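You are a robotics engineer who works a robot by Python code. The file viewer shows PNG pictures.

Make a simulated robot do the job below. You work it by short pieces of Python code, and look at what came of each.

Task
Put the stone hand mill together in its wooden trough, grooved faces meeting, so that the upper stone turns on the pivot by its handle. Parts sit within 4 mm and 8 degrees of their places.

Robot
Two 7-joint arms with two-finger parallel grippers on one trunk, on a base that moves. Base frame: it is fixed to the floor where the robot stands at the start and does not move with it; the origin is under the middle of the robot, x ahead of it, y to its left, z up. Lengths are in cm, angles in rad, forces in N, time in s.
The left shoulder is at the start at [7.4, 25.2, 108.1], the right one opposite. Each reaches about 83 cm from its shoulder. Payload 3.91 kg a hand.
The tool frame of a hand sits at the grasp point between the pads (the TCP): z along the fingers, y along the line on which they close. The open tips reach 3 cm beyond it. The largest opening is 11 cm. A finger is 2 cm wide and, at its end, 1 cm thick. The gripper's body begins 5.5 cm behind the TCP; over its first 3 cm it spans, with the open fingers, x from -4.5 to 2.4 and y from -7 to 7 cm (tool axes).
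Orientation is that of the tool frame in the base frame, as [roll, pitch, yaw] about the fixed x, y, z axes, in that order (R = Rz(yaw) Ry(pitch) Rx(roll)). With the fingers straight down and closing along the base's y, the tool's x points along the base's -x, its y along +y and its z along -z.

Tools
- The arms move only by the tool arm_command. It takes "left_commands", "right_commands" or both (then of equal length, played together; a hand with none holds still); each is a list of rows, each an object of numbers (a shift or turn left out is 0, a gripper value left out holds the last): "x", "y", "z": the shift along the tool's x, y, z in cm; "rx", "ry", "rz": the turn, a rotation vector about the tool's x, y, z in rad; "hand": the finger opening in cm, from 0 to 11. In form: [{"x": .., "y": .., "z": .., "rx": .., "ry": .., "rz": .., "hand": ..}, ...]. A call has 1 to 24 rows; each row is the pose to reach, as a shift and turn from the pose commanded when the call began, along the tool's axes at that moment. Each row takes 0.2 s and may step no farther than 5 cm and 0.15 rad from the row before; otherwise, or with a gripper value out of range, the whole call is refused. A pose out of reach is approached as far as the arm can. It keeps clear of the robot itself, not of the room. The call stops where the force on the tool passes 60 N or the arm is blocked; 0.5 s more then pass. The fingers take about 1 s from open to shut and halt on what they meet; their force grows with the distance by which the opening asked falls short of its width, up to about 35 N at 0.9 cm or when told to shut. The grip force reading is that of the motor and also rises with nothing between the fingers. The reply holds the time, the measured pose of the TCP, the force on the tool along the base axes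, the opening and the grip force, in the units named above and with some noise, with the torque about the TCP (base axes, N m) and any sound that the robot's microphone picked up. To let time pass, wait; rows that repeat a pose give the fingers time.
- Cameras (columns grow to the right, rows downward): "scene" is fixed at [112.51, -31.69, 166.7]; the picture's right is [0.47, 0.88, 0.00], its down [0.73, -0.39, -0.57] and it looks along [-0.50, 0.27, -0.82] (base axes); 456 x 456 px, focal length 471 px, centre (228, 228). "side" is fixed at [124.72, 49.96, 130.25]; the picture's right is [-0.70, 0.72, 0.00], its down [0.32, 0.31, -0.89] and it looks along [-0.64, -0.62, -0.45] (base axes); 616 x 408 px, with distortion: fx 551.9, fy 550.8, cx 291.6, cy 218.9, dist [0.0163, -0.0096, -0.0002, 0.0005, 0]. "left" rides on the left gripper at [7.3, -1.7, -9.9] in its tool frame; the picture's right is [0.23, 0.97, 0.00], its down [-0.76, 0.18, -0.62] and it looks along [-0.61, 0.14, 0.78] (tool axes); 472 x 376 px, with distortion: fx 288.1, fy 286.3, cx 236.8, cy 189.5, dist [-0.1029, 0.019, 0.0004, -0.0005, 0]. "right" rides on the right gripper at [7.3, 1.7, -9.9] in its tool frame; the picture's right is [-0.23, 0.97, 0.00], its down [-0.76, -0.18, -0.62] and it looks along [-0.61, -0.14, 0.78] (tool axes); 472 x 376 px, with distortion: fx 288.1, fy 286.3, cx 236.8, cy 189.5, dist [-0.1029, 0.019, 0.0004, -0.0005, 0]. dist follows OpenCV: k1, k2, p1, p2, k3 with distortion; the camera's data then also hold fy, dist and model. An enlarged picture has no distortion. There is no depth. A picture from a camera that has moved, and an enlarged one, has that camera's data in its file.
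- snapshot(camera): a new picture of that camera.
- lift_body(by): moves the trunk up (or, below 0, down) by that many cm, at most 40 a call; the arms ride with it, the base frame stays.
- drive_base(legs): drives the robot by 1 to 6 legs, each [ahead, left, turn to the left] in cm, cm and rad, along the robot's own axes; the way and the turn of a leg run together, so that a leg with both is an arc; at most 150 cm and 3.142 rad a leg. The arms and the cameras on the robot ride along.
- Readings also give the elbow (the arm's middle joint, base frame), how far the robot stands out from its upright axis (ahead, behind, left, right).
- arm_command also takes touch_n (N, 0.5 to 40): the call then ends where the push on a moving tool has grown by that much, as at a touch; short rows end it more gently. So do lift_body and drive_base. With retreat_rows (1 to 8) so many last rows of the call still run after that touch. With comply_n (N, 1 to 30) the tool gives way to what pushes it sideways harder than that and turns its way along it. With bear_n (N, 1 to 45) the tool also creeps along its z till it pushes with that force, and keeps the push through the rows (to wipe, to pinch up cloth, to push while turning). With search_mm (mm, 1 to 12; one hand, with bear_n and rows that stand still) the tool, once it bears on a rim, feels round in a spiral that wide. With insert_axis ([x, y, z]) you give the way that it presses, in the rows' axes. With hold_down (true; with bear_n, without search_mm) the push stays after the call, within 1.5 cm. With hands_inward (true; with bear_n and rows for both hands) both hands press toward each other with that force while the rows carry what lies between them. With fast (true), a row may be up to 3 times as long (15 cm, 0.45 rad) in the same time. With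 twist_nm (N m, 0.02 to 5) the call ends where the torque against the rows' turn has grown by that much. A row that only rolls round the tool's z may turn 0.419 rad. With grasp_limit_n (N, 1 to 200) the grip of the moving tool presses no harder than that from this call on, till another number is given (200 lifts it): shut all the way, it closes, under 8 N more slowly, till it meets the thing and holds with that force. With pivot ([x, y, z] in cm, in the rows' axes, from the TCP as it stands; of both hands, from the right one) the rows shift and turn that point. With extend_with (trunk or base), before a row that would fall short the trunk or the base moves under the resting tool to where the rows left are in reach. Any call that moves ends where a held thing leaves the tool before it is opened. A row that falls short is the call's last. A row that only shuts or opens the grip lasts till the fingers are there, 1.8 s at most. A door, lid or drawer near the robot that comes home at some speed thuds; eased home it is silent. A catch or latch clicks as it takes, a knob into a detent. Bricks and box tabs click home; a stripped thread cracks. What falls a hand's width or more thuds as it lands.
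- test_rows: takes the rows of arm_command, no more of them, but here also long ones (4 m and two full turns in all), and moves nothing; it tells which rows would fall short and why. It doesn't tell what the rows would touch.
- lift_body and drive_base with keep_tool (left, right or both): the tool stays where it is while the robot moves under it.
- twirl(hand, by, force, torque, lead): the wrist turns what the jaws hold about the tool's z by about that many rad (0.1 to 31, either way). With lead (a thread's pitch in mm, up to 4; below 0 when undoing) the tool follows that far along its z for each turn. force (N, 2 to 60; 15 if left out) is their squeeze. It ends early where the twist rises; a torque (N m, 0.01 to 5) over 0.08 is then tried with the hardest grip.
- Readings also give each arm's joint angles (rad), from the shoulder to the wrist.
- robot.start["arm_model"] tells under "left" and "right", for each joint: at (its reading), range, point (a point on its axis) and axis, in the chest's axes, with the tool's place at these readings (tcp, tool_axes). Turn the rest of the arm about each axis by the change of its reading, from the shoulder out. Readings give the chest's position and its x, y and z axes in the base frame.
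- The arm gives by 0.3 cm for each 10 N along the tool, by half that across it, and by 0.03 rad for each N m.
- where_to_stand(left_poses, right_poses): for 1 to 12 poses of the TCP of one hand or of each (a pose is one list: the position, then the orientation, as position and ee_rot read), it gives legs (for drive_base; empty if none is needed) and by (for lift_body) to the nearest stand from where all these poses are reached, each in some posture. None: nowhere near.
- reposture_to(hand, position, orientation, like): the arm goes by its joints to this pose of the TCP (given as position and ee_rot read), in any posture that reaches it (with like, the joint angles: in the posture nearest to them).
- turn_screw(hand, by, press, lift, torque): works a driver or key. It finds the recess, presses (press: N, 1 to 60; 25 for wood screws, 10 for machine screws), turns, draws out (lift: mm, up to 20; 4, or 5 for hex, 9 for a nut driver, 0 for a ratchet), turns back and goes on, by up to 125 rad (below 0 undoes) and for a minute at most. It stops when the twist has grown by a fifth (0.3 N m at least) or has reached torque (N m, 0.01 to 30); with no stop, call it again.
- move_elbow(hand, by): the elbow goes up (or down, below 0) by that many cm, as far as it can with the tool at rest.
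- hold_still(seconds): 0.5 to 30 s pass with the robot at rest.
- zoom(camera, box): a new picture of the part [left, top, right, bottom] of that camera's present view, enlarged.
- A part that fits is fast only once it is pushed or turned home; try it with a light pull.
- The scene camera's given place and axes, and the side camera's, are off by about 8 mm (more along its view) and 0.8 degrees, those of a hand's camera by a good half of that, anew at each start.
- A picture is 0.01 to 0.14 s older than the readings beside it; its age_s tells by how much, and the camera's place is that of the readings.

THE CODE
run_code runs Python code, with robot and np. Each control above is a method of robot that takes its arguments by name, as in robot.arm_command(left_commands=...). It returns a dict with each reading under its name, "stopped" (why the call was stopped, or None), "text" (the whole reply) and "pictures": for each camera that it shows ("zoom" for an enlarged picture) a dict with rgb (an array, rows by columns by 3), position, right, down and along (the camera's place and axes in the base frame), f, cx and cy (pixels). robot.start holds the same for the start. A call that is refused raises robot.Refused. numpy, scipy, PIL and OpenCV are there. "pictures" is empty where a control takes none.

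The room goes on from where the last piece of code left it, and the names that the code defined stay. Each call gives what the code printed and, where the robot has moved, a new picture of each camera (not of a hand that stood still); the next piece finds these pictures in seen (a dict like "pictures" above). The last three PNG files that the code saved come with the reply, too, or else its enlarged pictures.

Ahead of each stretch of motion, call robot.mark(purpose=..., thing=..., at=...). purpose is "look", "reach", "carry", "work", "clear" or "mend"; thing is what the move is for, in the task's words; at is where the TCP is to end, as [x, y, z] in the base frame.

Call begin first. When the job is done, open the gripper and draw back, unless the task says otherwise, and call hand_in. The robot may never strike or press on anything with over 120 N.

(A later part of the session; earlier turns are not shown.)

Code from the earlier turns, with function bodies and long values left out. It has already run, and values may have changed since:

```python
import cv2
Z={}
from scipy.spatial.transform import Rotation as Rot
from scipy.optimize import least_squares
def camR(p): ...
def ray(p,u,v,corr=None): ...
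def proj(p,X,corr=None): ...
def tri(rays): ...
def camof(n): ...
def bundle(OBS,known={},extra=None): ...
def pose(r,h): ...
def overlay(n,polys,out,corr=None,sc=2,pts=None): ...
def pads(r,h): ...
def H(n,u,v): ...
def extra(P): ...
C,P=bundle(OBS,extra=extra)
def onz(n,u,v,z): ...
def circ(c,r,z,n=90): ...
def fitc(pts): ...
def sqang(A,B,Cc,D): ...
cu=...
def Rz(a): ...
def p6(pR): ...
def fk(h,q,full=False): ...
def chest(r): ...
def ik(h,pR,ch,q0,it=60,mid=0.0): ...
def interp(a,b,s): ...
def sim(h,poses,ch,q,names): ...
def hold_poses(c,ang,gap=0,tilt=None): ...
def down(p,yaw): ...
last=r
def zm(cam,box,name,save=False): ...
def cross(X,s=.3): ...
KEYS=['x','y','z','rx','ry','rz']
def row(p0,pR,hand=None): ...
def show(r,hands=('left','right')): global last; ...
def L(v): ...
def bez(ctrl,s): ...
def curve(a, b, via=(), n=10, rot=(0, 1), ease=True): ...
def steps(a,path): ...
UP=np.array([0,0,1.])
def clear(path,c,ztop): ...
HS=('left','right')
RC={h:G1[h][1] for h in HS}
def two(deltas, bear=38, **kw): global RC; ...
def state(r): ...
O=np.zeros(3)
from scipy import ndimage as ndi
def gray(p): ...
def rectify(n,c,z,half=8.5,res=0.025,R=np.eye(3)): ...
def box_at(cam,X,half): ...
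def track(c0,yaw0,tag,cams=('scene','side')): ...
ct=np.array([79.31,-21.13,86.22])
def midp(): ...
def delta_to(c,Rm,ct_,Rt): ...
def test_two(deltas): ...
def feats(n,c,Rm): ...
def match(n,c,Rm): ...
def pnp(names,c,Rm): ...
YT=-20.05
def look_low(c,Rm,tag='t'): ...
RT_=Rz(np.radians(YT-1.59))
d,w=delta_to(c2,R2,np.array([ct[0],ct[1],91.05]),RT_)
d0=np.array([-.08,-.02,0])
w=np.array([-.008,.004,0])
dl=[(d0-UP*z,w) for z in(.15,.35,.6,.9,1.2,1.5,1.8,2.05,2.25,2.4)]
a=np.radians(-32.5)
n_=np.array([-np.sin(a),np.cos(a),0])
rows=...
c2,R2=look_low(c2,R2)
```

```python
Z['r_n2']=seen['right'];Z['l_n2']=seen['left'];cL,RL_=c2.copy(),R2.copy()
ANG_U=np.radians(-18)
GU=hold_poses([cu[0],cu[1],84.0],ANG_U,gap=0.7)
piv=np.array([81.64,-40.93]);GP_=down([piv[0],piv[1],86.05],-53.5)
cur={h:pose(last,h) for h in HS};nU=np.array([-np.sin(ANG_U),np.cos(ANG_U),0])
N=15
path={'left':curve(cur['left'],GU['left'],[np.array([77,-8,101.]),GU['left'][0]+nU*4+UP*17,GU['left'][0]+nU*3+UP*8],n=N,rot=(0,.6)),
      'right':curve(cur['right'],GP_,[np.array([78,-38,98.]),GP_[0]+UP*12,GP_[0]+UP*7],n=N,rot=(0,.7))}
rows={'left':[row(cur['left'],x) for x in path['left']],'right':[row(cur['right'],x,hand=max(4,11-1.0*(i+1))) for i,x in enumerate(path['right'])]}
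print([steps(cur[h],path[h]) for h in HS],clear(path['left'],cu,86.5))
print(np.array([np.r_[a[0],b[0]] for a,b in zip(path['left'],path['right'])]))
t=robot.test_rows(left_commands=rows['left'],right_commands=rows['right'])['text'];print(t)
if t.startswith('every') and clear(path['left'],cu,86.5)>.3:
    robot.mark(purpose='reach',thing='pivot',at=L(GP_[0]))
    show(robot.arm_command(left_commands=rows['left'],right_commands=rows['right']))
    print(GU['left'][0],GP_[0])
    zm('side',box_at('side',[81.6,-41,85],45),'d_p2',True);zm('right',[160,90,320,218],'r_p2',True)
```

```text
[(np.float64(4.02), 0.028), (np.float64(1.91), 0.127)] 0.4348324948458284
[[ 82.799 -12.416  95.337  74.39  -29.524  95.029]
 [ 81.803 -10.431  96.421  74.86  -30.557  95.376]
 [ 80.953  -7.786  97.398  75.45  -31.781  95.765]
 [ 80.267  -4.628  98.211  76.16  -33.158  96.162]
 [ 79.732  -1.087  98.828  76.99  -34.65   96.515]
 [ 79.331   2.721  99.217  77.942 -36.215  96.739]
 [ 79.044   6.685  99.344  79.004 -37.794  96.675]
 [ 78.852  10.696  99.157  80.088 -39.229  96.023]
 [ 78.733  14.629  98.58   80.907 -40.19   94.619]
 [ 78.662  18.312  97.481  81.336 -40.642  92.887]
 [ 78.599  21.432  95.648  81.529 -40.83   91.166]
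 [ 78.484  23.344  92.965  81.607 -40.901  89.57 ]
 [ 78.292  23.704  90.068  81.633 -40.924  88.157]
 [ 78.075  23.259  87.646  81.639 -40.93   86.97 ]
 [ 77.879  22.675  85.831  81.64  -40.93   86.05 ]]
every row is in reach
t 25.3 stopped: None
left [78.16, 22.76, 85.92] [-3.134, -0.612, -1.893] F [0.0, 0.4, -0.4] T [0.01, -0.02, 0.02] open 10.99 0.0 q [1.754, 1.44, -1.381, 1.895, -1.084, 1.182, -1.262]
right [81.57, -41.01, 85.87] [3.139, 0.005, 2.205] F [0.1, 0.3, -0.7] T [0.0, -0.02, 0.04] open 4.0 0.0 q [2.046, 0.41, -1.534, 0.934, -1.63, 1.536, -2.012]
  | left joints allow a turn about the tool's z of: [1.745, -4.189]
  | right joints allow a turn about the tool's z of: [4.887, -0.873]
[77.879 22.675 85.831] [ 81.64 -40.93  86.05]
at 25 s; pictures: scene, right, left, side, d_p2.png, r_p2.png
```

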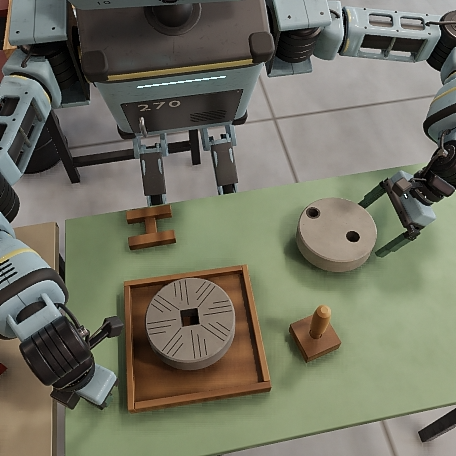

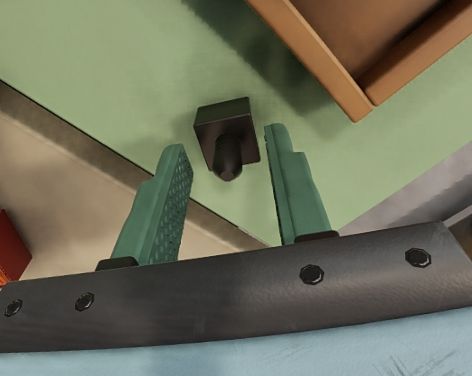

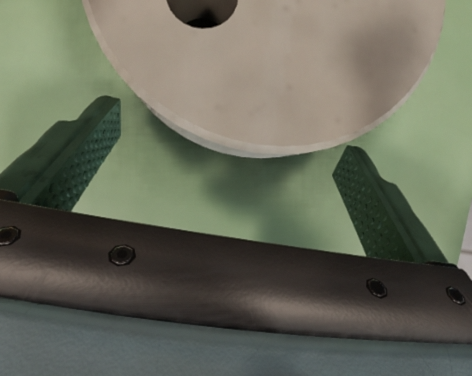

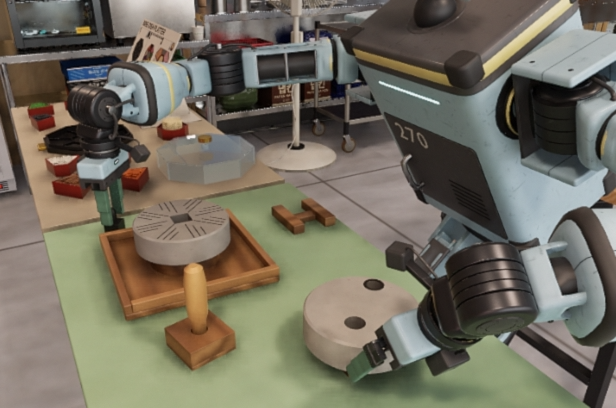

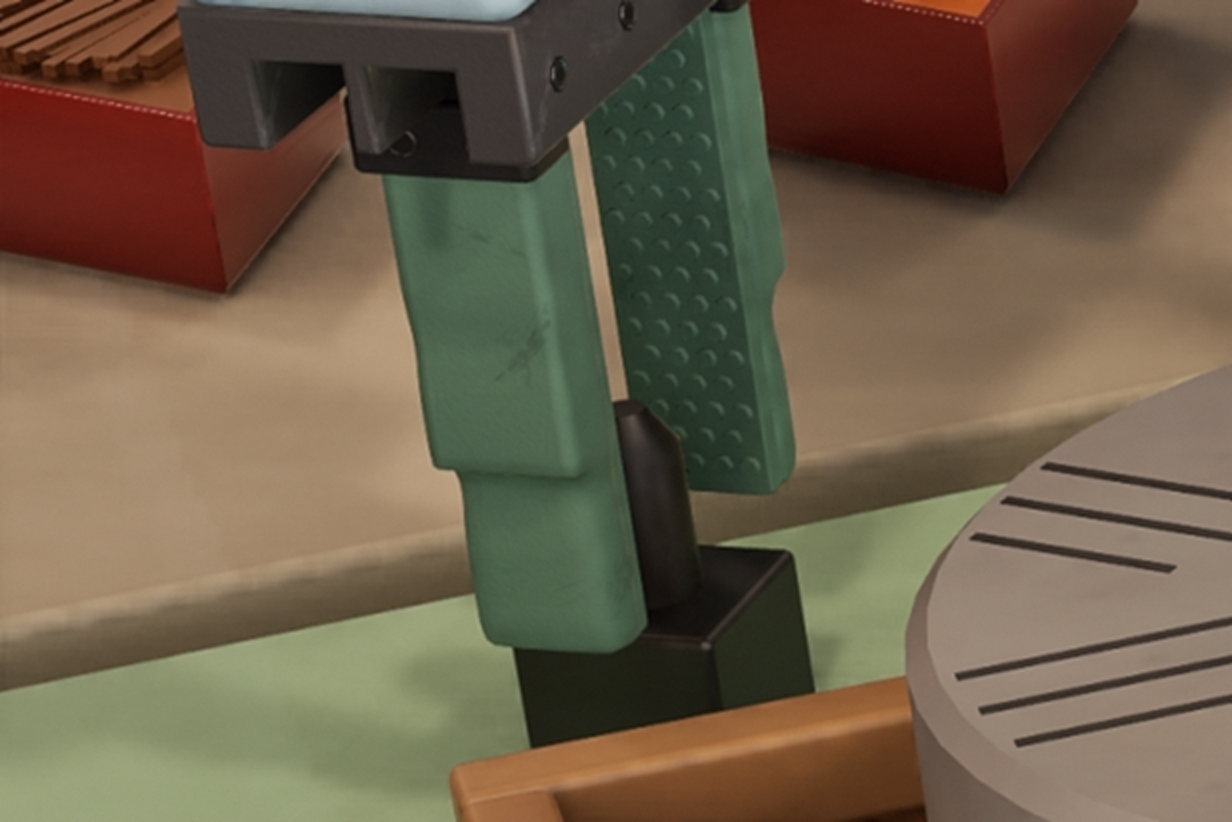

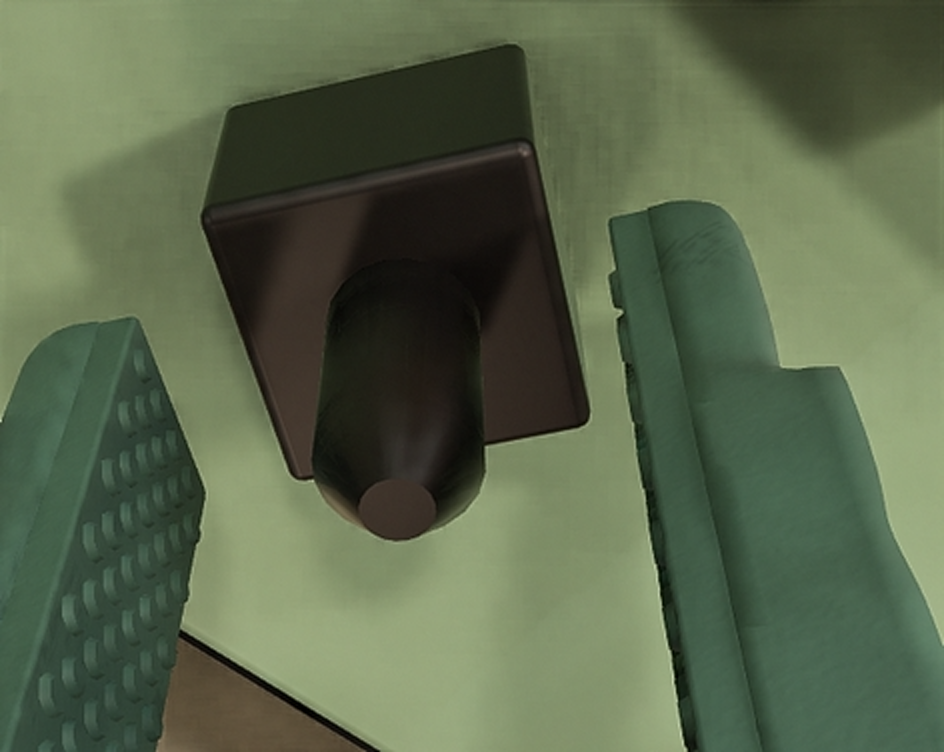

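```python
c_=pose(last,'right')
show(robot.arm_command(right_commands=[row(c_,GP_,hand=3),row(c_,GP_,hand=0)]),['right'])
zm('right',[160,90,320,218],'r_p3',True);gp=pose(last,'right')
```

```text
t 26.1 stopped: None
right [81.76, -40.94, 85.93] [-3.14, -0.004, 2.216] F [-0.4, -0.1, -0.2] T [-0.01, 0.03, 0.0] open 1.33 35.5 q [2.047, 0.401, -1.532, 0.916, -1.625, 1.546, -2.03]
  | right joints allow a turn about the tool's z of: [5.061, -0.873]
at 26 s; pictures: scene, right, side, r_p3.png
```

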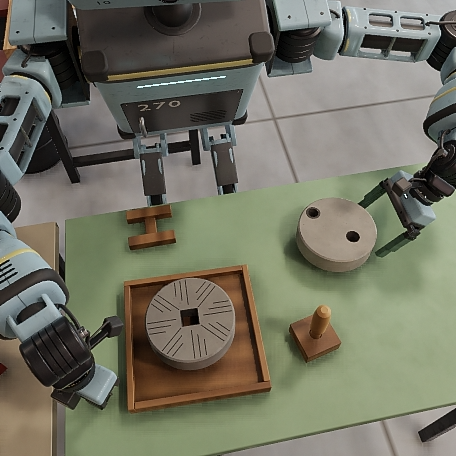

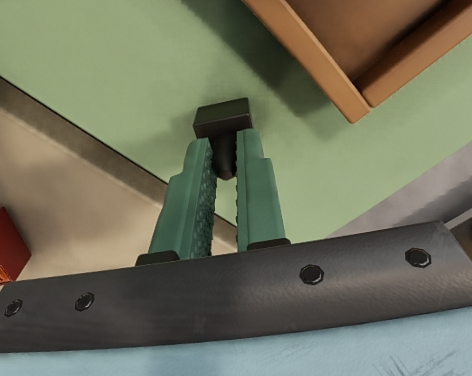

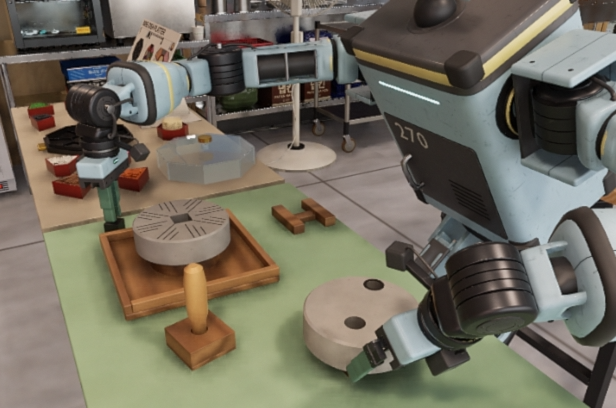

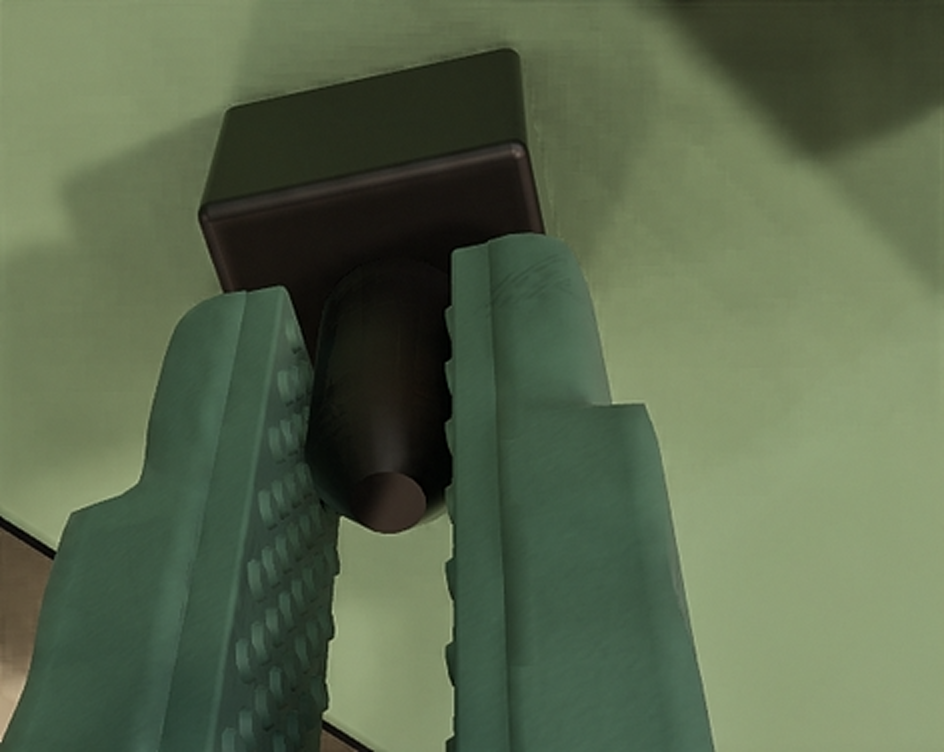

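```python
def go(h,tgt,via=(),n=8,rot=(0,1),hand=None,**kw):
    c=pose(last,h);pa=curve(c,tgt,via,n=n,rot=rot)
    rows=[row(c,x,hand=(hand[i] if isinstance(hand,(list,np.ndarray)) else hand)) for i,x in enumerate(pa)]
    r=robot.arm_command(**{h+'_commands':rows},**kw);show(r,[h]);print('  aim',tgt[0]);return r
HP=down([cL[0],cL[1],95.45],-20.0)
robot.mark(purpose='carry',thing='pivot',at=L([cL[0],cL[1],92.1]))
go('right',HP,[gp[0]+UP*11,gp[0]+UP*15,HP[0]+UP*5],n=13,rot=(.15,.9))
zm('side',box_at('side',[cL[0],cL[1],90.5],42),'d_p4',True);zm('right',[150,70,310,198],'r_p4',True);
```

```text
t 29.1 stopped: None
right [79.29, -21.08, 95.4] [3.14, 0.0, 2.784] F [-0.2, 0.2, -2.5] T [0.02, -0.02, 0.03] open 1.33 35.0 q [2.19, 0.222, -1.496, 1.251, -1.527, 1.681, -2.082]
  | right joints allow a turn about the tool's z of: [5.061, -0.873]
  aim [ 79.202 -21.158  95.45 ]
at 29 s; pictures: scene, right, side, d_p4.png, r_p4.png
```

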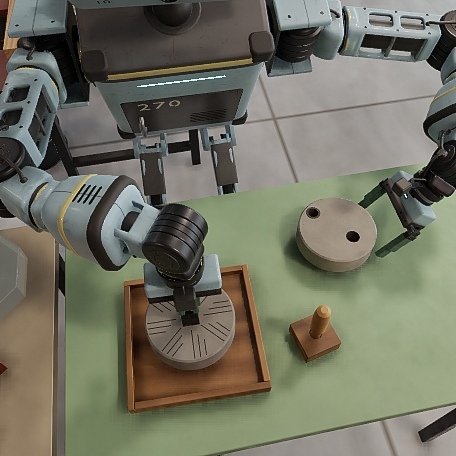

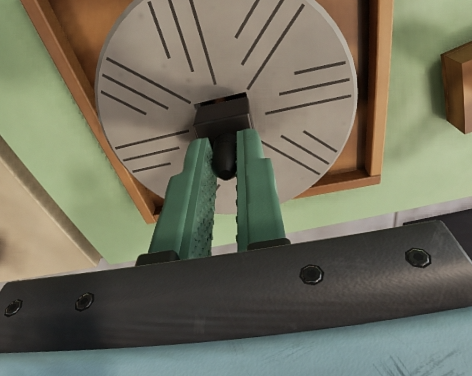

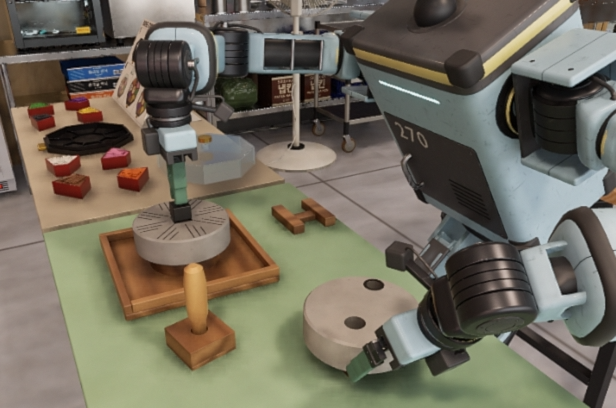

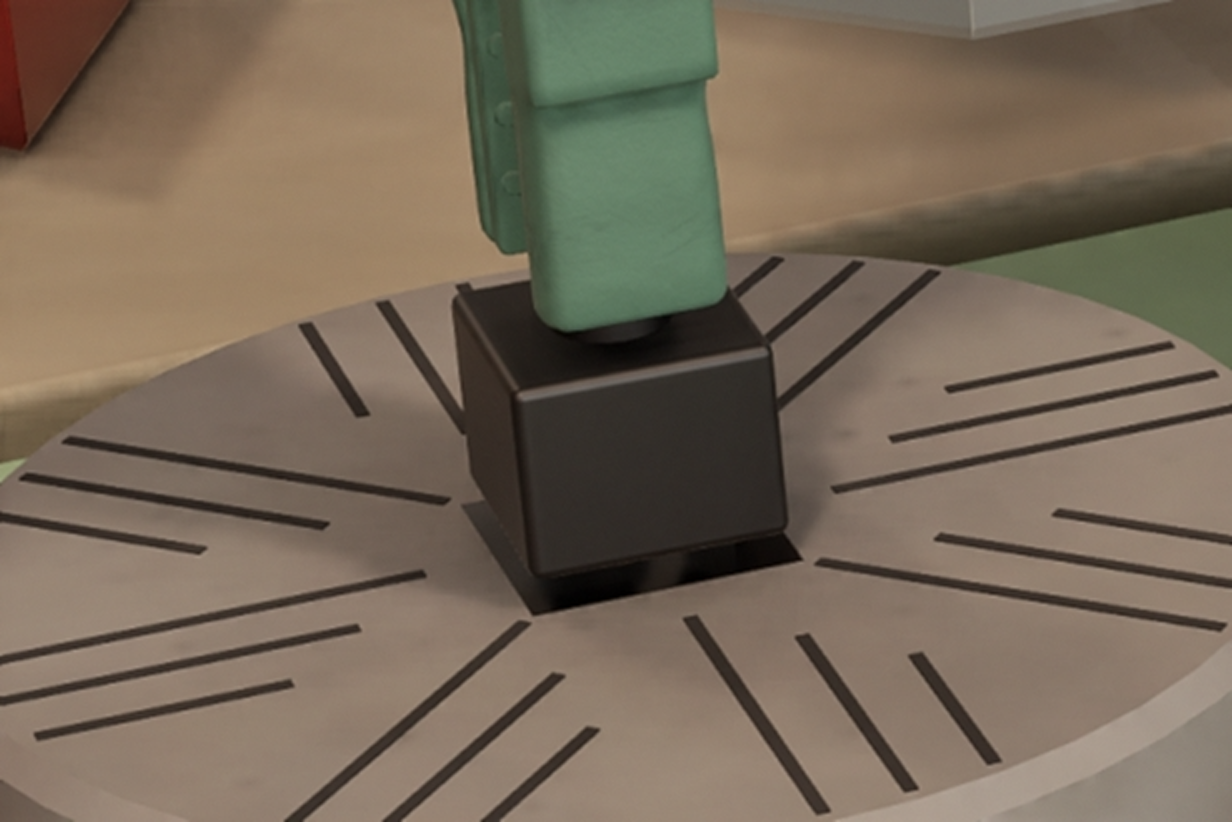

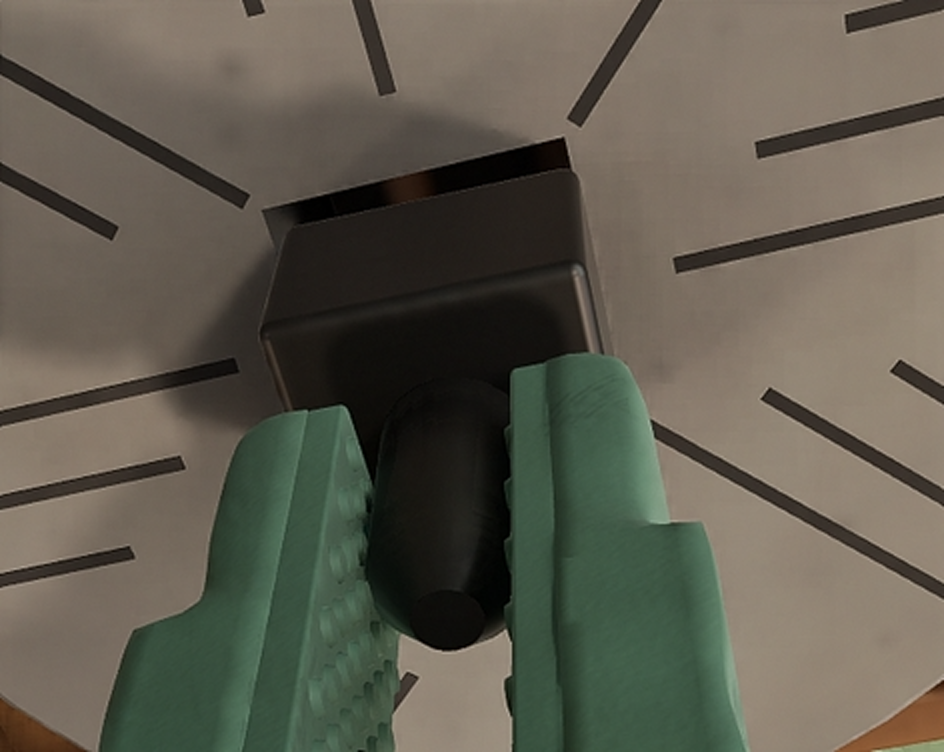

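```python
Rt=Rz(np.radians(-20.05));SG={'A':(-1,-1),'B':(-1,1),'C':(1,1),'D':(1,-1)}
ob=[('d_p4','D',(468,475),(461,504)),('d_p4','C',(531,579),(534,615)),('d_p4','B',(790,532),(803,560)),('r_p4','A',(288,226),(262,210)),('r_p4','B',(577,166),(565,137))]
def f(x):
    r=[]
    for n,k,b,h in ob:
        s=np.r_[SG[k],0];Hh=cL+Rt@s*1.56;Bb=cL+x[:3]+Rz(x[4])@Rt@s*x[3]
        uv=proj(Z[n],np.array([Hh,Bb]),C[camof(n)])*2;r+=list(uv[1]-uv[0]-(np.array(b)-h))
    return r
s=least_squares(f,[0,0,.5,1.48,0]);print(s.x,s.fun);off=s.x
```

```text
[ 0.078  0.128  0.44   1.472 -0.029] [ 2.126 -0.148  1.041  1.42  -1.461 -0.172 -2.709  1.642  2.229  0.134]
at 29 s; pictures: none, as the robot has not moved
```

```python
c_=pose(last,'right');R_=Rz(.018)@c_[1]
rows=[row(c_,(c_[0]+np.array([-.08,-.12,-z]),R_)) for z in(.1,.3,.6,1.0,1.5,2.0,2.5,2.85,3.1,3.3,3.45,3.6)]
show(robot.arm_command(right_commands=rows,touch_n=6),['right'])
zm('side',box_at('side',[cL[0],cL[1],90.5],42),'d_p5',True);zm('right',[150,70,310,198],'r_p5',True);
```

```text
t 32.3 stopped: stopped in row 12 (right hand): the force on the tool changed by as much as was asked; the commanded pose now lies on the row's line, as far along as the tool got
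right [79.26, -21.22, 92.33] [-3.141, -0.003, 2.801] F [0.3, -0.6, 1.0] T [-0.05, 0.07, 0.0] open 1.33 34.7 q [2.143, 0.234, -1.517, 1.272, -1.56, 1.637, -2.093]
  | right joints allow a turn about the tool's z of: [5.061, -0.873]
  | stopped in row 12 (right hand): the force on the tool changed by as much as was asked; the commanded pose now lies on the row's line, as far along as the tool got
at 32 s; pictures: scene, right, side, d_p5.png, r_p5.png
```

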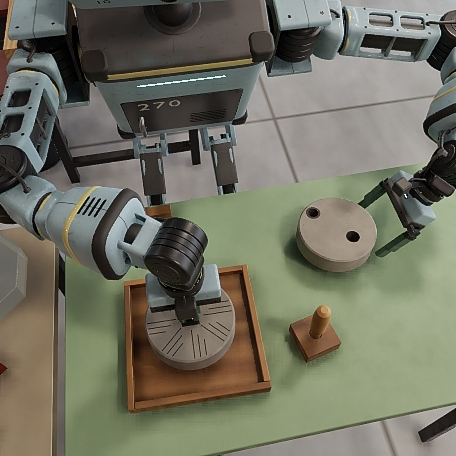

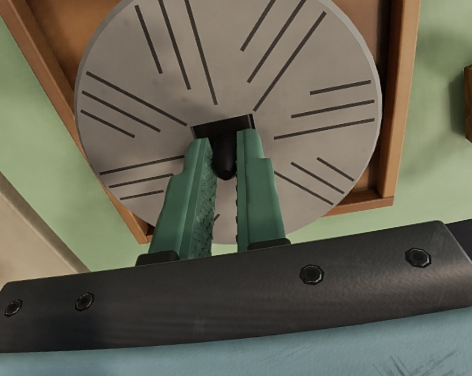

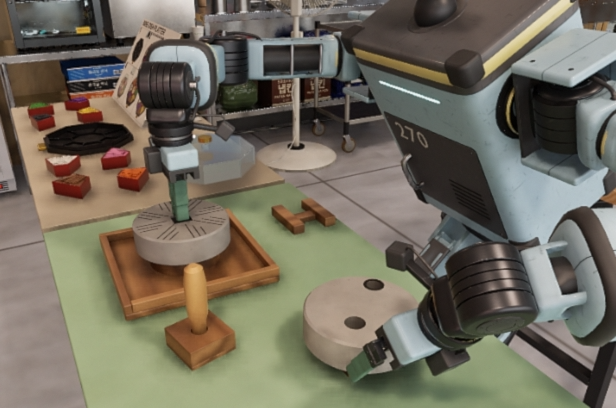

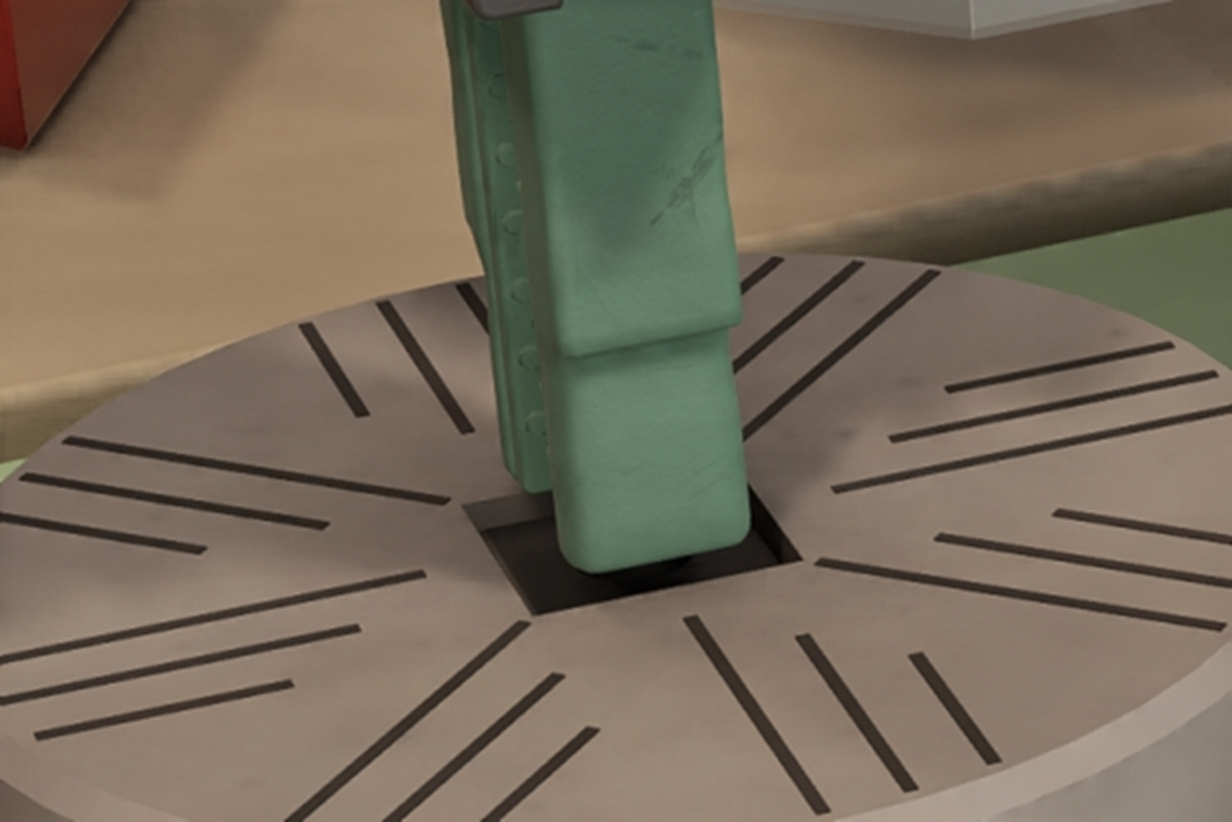

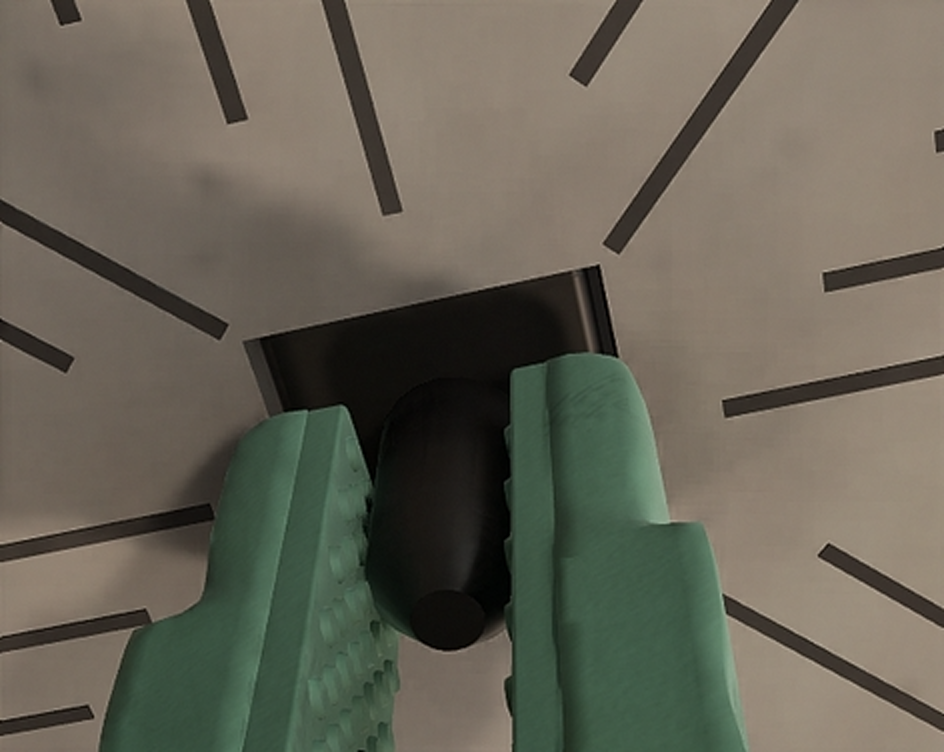

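```python
c_=pose(last,'right')
robot.mark(purpose='clear',thing='pivot',at=L(c_[0]+UP*4))
show(robot.arm_command(right_commands=[{'hand':3.5},row(c_,(c_[0]+UP*1.2,c_[1]),5),row(c_,(c_[0]+UP*3.8,c_[1]),6.5)]),['right'])
cur={h:pose(last,h) for h in HS};N=14
path={'left':curve(cur['left'],GU['left'],n=N),
      'right':curve(cur['right'],GU['right'],[cur['right'][0]+np.array([-2,6,3.]),GU['right'][0]-nU*5+UP*12,GU['right'][0]-nU*2+UP*5],n=N,rot=(0,.88))}
rows={'left':[row(cur['left'],x) for x in path['left']],'right':[row(cur['right'],x,hand=11) for x in path['right']]}
print([steps(cur[h],path[h]) for h in HS],clear(path['right'],cu,86.5))
t=robot.test_rows(left_commands=rows['left'],right_commands=rows['right'])['text'];print(t)
if t.startswith('every') and clear(path['right'],cu,86.5)>.3:
    robot.mark(purpose='reach',thing='upper stone',at=L(GU['right'][0]))
    show(robot.arm_command(left_commands=rows['left'],right_commands=rows['right']));state(last)
    print(GU['left'][0],GU['right'][0])
```

```text
t 33.6 stopped: None
right [78.97, -21.31, 96.16] [-3.141, 0.001, 2.807] F [-0.7, 0.5, 0.2] T [0.02, 0.01, 0.01] open 6.48 0.1 q [2.197, 0.236, -1.485, 1.267, -1.522, 1.695, -2.098]
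  | right joints allow a turn about the tool's z of: [5.061, -0.873]
[(np.float64(0.03), 0.001), (np.float64(2.95), 0.133)] 0.43483249484582664
every row is in reach
t 36.8 stopped: None
left [77.94, 22.63, 85.8] [3.14, -0.611, -1.89] F [0.0, -0.5, -0.2] T [0.02, 0.03, -0.02] open 10.99 0.1 q [1.751, 1.436, -1.384, 1.899, -1.087, 1.182, -1.251]
right [72.62, 5.83, 85.8] [-3.14, -0.609, 1.257] F [-0.2, -0.3, -0.8] T [0.01, 0.0, -0.04] open 10.98 0.1 q [1.892, 0.03, -1.534, 1.58, -1.759, 0.993, -0.052]
  | left joints allow a turn about the tool's z of: [1.745, -4.189]
  | right joints allow a turn about the tool's z of: [3.316, -2.967]
mid [75.28 14.23 85.8 ] sep 17.62 dz 0.00 ang -17.57 Fsum [-0.2 -0.8 -1. ]
[77.879 22.675 85.831] [72.384  5.762 85.831]
at 37 s; pictures: scene, right, side
```

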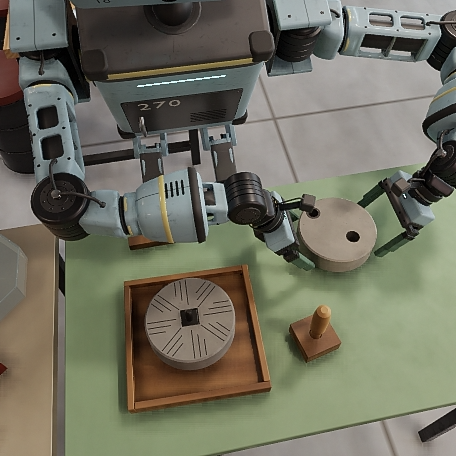

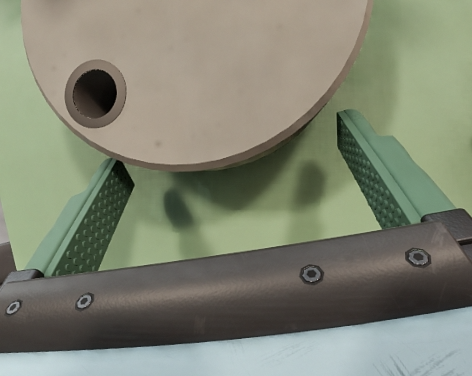

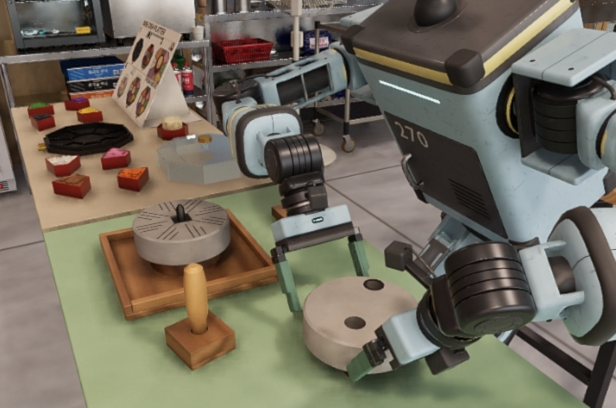

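```python
zm('scene',box_at('scene',[cL[0],cL[1],90],28),'s_pin',True);zm('side',box_at('side',[cL[0],cL[1],90],42),'d_pin',True)
def edges(n,W,rng=6,minmag=3.0):
    p=Z[n];uv=proj(p,W,C[camof(n)]);t=np.roll(uv,-1,0)-np.roll(uv,1,0);t/=np.linalg.norm(t,axis=1)[:,None];nr=np.c_[-t[:,1],t[:,0]]
    im=cv2.GaussianBlur(p['rgb'].astype(np.float32),(0,0),.8);s=np.arange(-rng,rng+.01,.25)
    q=uv[:,None,:]+s[None,:,None]*nr[:,None,:]-.25
    pr=np.stack([ndi.map_coordinates(im[...,k],[q[...,1],q[...,0]],order=1,mode='nearest') for k in range(3)],-1)
    g=np.linalg.norm(ndi.gaussian_filter1d(pr,2,axis=1,order=1),axis=2)*4
    k=g.argmax(1);ok=(k>1)&(k<len(s)-2)&(g.max(1)>minmag)
    return uv+s[k][:,None]*nr,nr,ok
def circ0(c,r,z,n): return circ(c,r,z,n+1)[:-1]
def fit_circle(names,c,r,z,fixz=False):
    x=np.array([c[0],c[1],r,z],float)
    for rng in(5,3,2.5):
        E={n:edges(n,circ0(x,x[2],x[3],120),rng) for n in names}
        f=lambda y:np.concatenate([((proj(Z[n],circ0(y,y[2],y[3],120),C[camof(n)])-e[0])*e[1]).sum(1)[e[2]] for n,e in E.items()]+[[(y[3]-z)*(1e3 if fixz else 0)]])
        s=least_squares(f,x,loss='cauchy',f_scale=.5);x=s.x
    print(x,np.median(np.abs(s.fun)));return x
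nm=['s_up','d_up']
top=fit_circle(nm,cu,7.67,86.52);feed=fit_circle(nm,P['feed'],1.38,86.52);ring=fit_circle(nm,P['sock'],1.48,86.52);bore=fit_circle(nm,P['sock'],1.07,86.52)
```

```text
[75.167 14.214  7.686 86.521] 0.2512288926497529
[78.495 15.582  1.38  86.515] 0.24837750011144757
[69.717 11.974  1.509 86.557] 0.2465674391778695
[69.727 11.977  1.049 86.564] 0.26589434447751525
at 37 s; pictures: s_pin.png, d_pin.png
```

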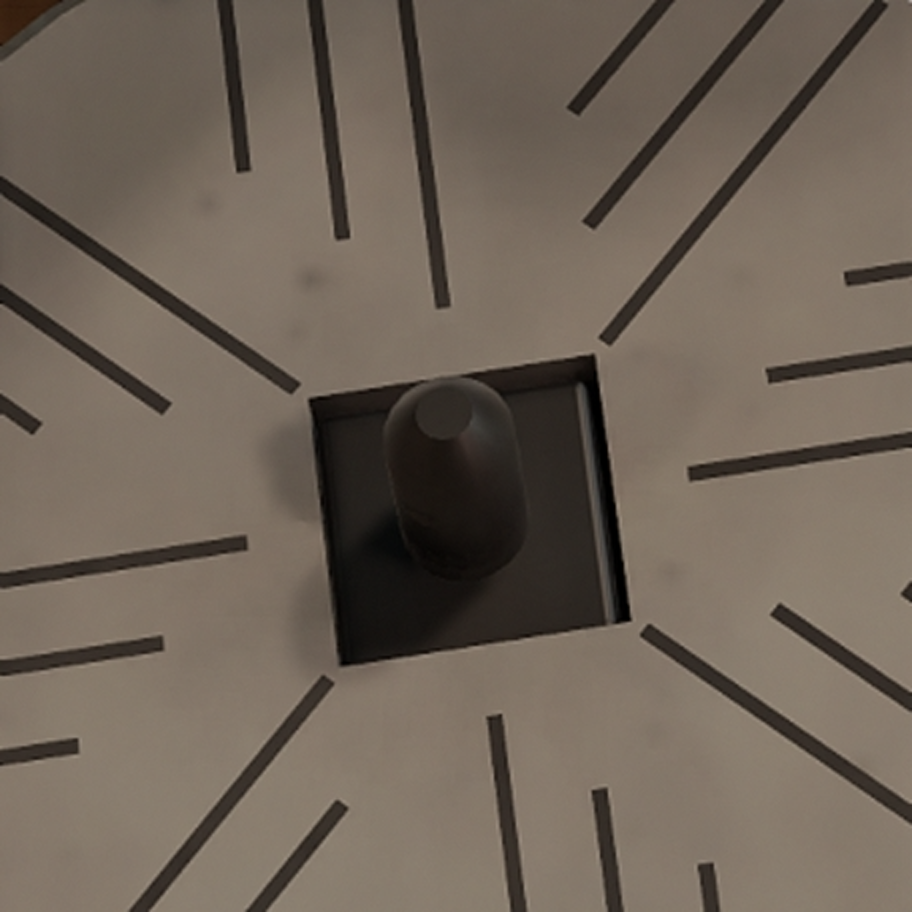

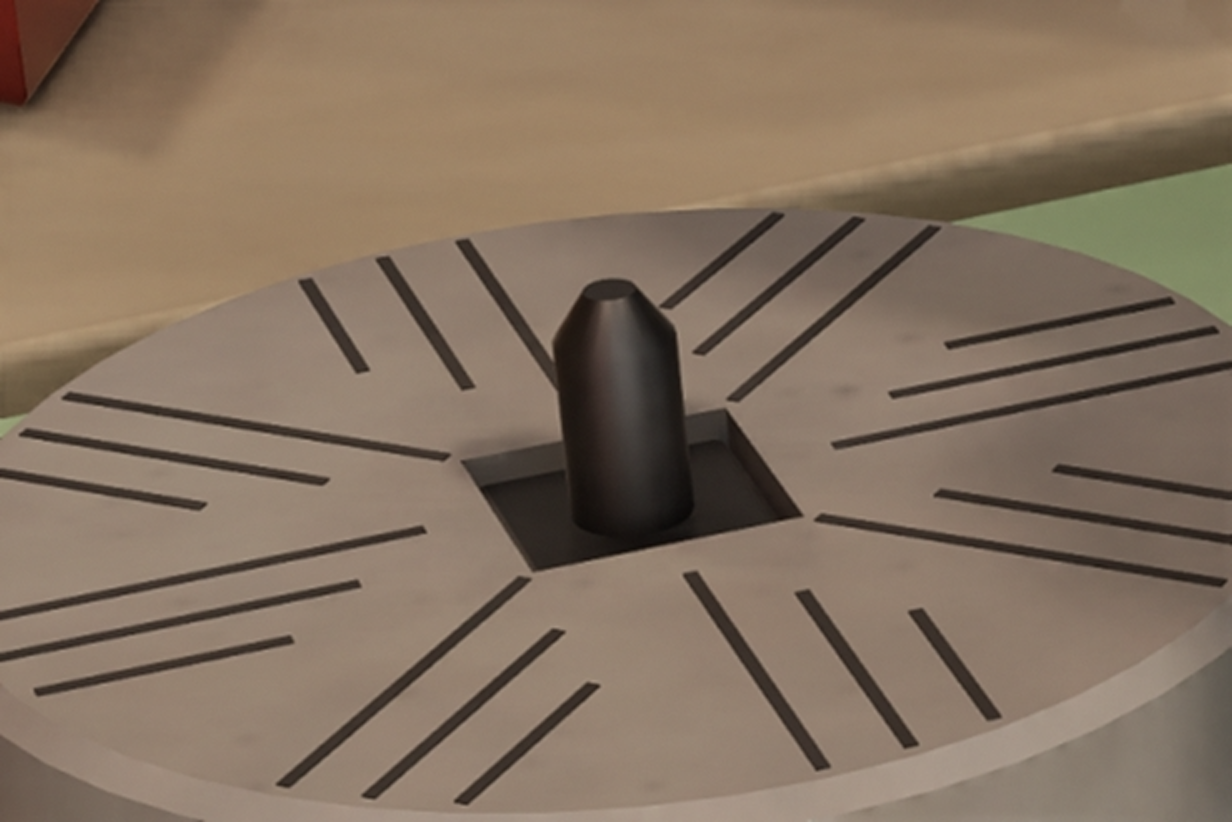

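```python
pin=tri([ray(Z['s_pin'],443/2,414/2,C['scene']),ray(Z['d_pin'],609/2,289/2,C['side'])]);print(pin);pin=pin[0]
print(tri([ray(Z['s_pin'],469/2,509.5/2,C['scene']),ray(Z['d_pin'],631/2,488.5/2,C['side'])]))
cU=np.array([top[0],top[1],86.52])
RC={h:GU[h][1] for h in HS}
r=two([(O,O)]*3,bear=40)
if np.linalg.norm(r['left_wrist_force'])<25: r=two([(O,O)]*2,bear=40)
if r['stopped'] is None and np.linalg.norm(r['left_wrist_force'])>25:
    robot.mark(purpose='carry',thing='upper stone',at=L(hold_poses([pin[0],pin[1],91.0],ANG_U)['right'][0]))
    r=two([(UP*z-nU*s,O) for z,s in[(.2,0),(.7,0),(1.5,0),(2.6,.3),(3.9,1),(5.2,2),(6.4,3.3),(7.5,5)]],bear=40)
```

```text
(array([ 79.212, -21.248,  91.51 ]), [0.0, 0.0])
(array([ 79.24 , -21.175,  89.017]), [0.0, 0.0])
t 38.0 stopped: None
left [77.65, 22.0, 85.82] [3.139, -0.58, -1.883] F [9.0, 26.8, 0.4] T [0.58, 0.03, -0.19] open 10.99 0.3 q [1.754, 1.428, -1.377, 1.92, -1.127, 1.185, -1.203]
right [72.95, 6.46, 85.95] [-3.136, -0.583, 1.266] F [-14.6, -28.8, 4.2] T [-0.44, 0.33, 0.54] open 10.98 0.1 q [1.902, -0.005, -1.531, 1.538, -1.735, 1.025, -0.077]
  | left_mean force: [5.24, 17.53, -0.48]
  | right_mean force: [-9.77, -18.14, 3.05]
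  | left joints allow a turn about the tool's z of: [1.745, -4.189]
  | right joints allow a turn about the tool's z of: [3.316, -2.967]
mid [75.3   14.23  85.885] sep 16.24 dz -0.13 ang -16.83 Fsum [-5.6 -2.   4.6]
t 40.1 stopped: None
left [76.4, 17.28, 92.91] [3.141, -0.568, -1.882] F [11.8, 30.3, -9.2] T [0.86, -0.28, -0.23] open 11.0 0.2 q [1.864, 1.36, -1.269, 2.032, -1.14, 1.295, -0.935]
right [71.48, 1.72, 92.67] [-3.136, -0.559, 1.268] F [-11.2, -29.8, -11.5] T [-0.92, 0.3, 0.58] open 10.99 0.3 q [2.002, 0.127, -1.435, 1.696, -1.635, 1.147, -0.049]
  | left joints allow a turn about the tool's z of: [2.094, -3.84]
  | right joints allow a turn about the tool's z of: [3.316, -2.967]
mid [73.94  9.5  92.79] sep 16.32 dz 0.24 ang -17.55 Fsum [  0.6   0.5 -20.7]
at 40 s; pictures: scene, right, left, side
```

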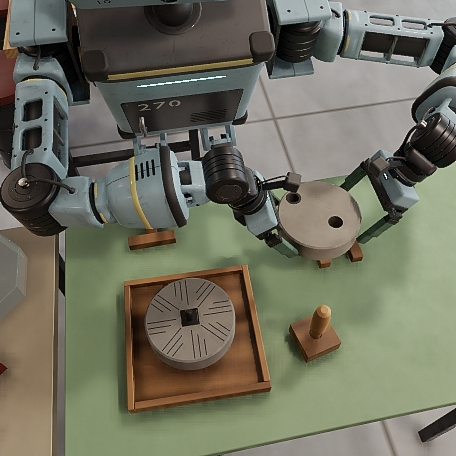

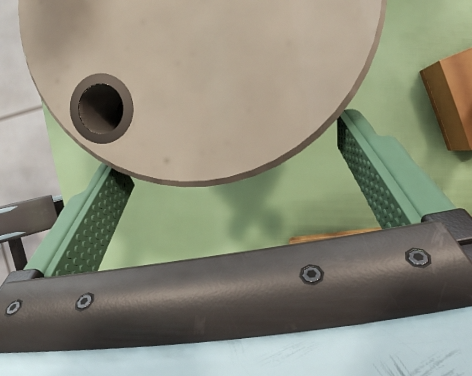

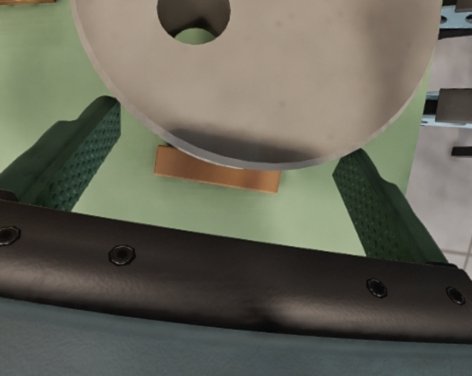

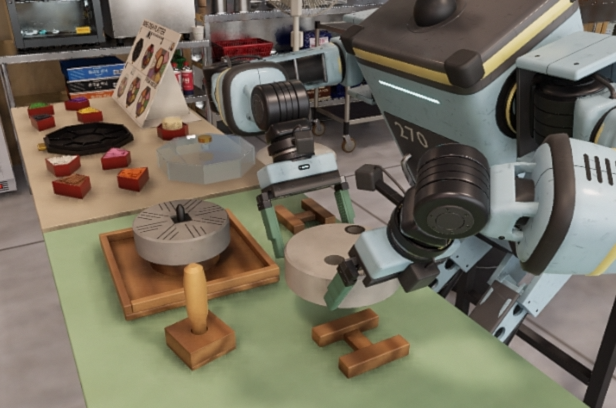

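```python
UM=[circ0([0,0],top[2],0,120),circ0(feed[:2]-cU[:2],feed[2],0,40),circ0(ring[:2]-cU[:2],ring[2],.04,40)]
def track_up(c,Rm,cams=('scene','side'),zs=None,tag='u',fresh=True):
    names=[]
    for cam in cams:
        n={'scene':'s','side':'d'}[cam]+'_'+tag;names.append(n)
        if fresh: zm(cam,box_at(cam,c,60 if cam=='scene' else 80),n)
    x=np.r_[c,0,0,0]
    def Wm(y,m): return m@(Rot.from_rotvec(y[3:]).as_matrix()@Rm).T+y[:3]
    # coarse: the two dark holes in the scene view
    n=names[0];g=cv2.GaussianBlur(gray(Z[n]),(0,0),2);best=None
    for dx in np.arange(-1.2,1.21,.08):
        for dy in np.arange(-1.2,1.21,.08):
            y=x+np.r_[dx,dy,0,0,0,0];s=0
            for m in UM[1:]:
                mc=m.mean(0)
                for k,sg in((.88,1),(1.12,-1)):
                    uv=proj(Z[n],Wm(y,mc+(m-mc)*k),C['scene']);s+=sg*ndi.map_coordinates(g,[uv[:,1],uv[:,0]],order=1).mean()
            if best is None or s<best[0]: best=(s,y)
    x=best[1]
    for rng in(5,4,3,2.5,2.5):
        E=[(n,m,edges(n,Wm(x,m),rng if i else min(rng,3),2.0)) for n in names for i,m in enumerate(UM)]
        f=lambda y:np.concatenate([((proj(Z[n],Wm(y,m),C[camof(n)])-e[0])*e[1]).sum(1)[e[2]] for n,m,e in E]+[np.full(20,(y[2]-c[2])/zs*.1 if zs else 0)])
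        s=least_squares(f,x,loss='cauchy',f_scale=.6);x=s.x
    for n in names: overlay(n,[Wm(x,m) for m in UM],'o_'+n+'.png',C[camof(n)],sc=1.6)
    R=Rot.from_rotvec(x[3:]).as_matrix()@Rm;c=x[:3]
    print('n',len(s.fun),'med %.2f'%np.median(np.abs(s.fun)),'top',c,'tilt',np.degrees([-R[1,2],R[0,2]]),'yaw %.2f'%np.degrees(np.arctan2(R[1,0],R[0,0])),'bottom',c-4.5*R[:,2],'top-mid',c-midp())
    return c,R
c3,R3=track_up(midp()+np.array([-.1,0,.6]),np.eye(3))
d,w=delta_to(c3,R3,np.array([pin[0],pin[1],96.8]),Rz(np.radians(-2)));w[:2]*=.6;print(d,w)
cv=curve((O,np.eye(3)),(d,Rot.from_rotvec(w).as_matrix()),[d*.15+UP*5.5,d*.92+UP*3],n=17)
dl=[(p,Rot.from_matrix(R).as_rotvec()) for p,R in cv];print(np.array([p+c3-UP*4.5 for p,_ in dl]))
print(test_two(dl+[(d-UP*4,w)]))
```

```text
n 394 med 0.25 top [73.901  9.439 93.291] tilt [ 1.7   -0.432] yaw 0.33 bottom [73.935  9.572 88.793] top-mid [-0.039 -0.061  0.501]
[  5.309 -30.703   3.507] [-0.018  0.005 -0.041]
[[ 74.033   8.674  89.596]
 [ 74.229   7.538  90.42 ]
 [ 74.483   6.07   91.186]
 [ 74.785   4.327  91.865]
 [ 75.124   2.366  92.448]
 [ 75.492   0.237  92.932]
 [ 75.88   -2.009  93.32 ]
 [ 76.282  -4.329  93.616]
 [ 76.688  -6.678  93.821]
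 [ 77.091  -9.013  93.94 ]
 [ 77.485 -11.291  93.975]
 [ 77.863 -13.472  93.927]
 [ 78.215 -15.512  93.798]
 [ 78.536 -17.368  93.586]
 [ 78.817 -18.993  93.286]
 [ 79.048 -20.33   92.877]
 [ 79.21  -21.265  92.298]]
every row is in reach
at 40 s; pictures: scene, side, o_s_u.png, o_d_u.png
```

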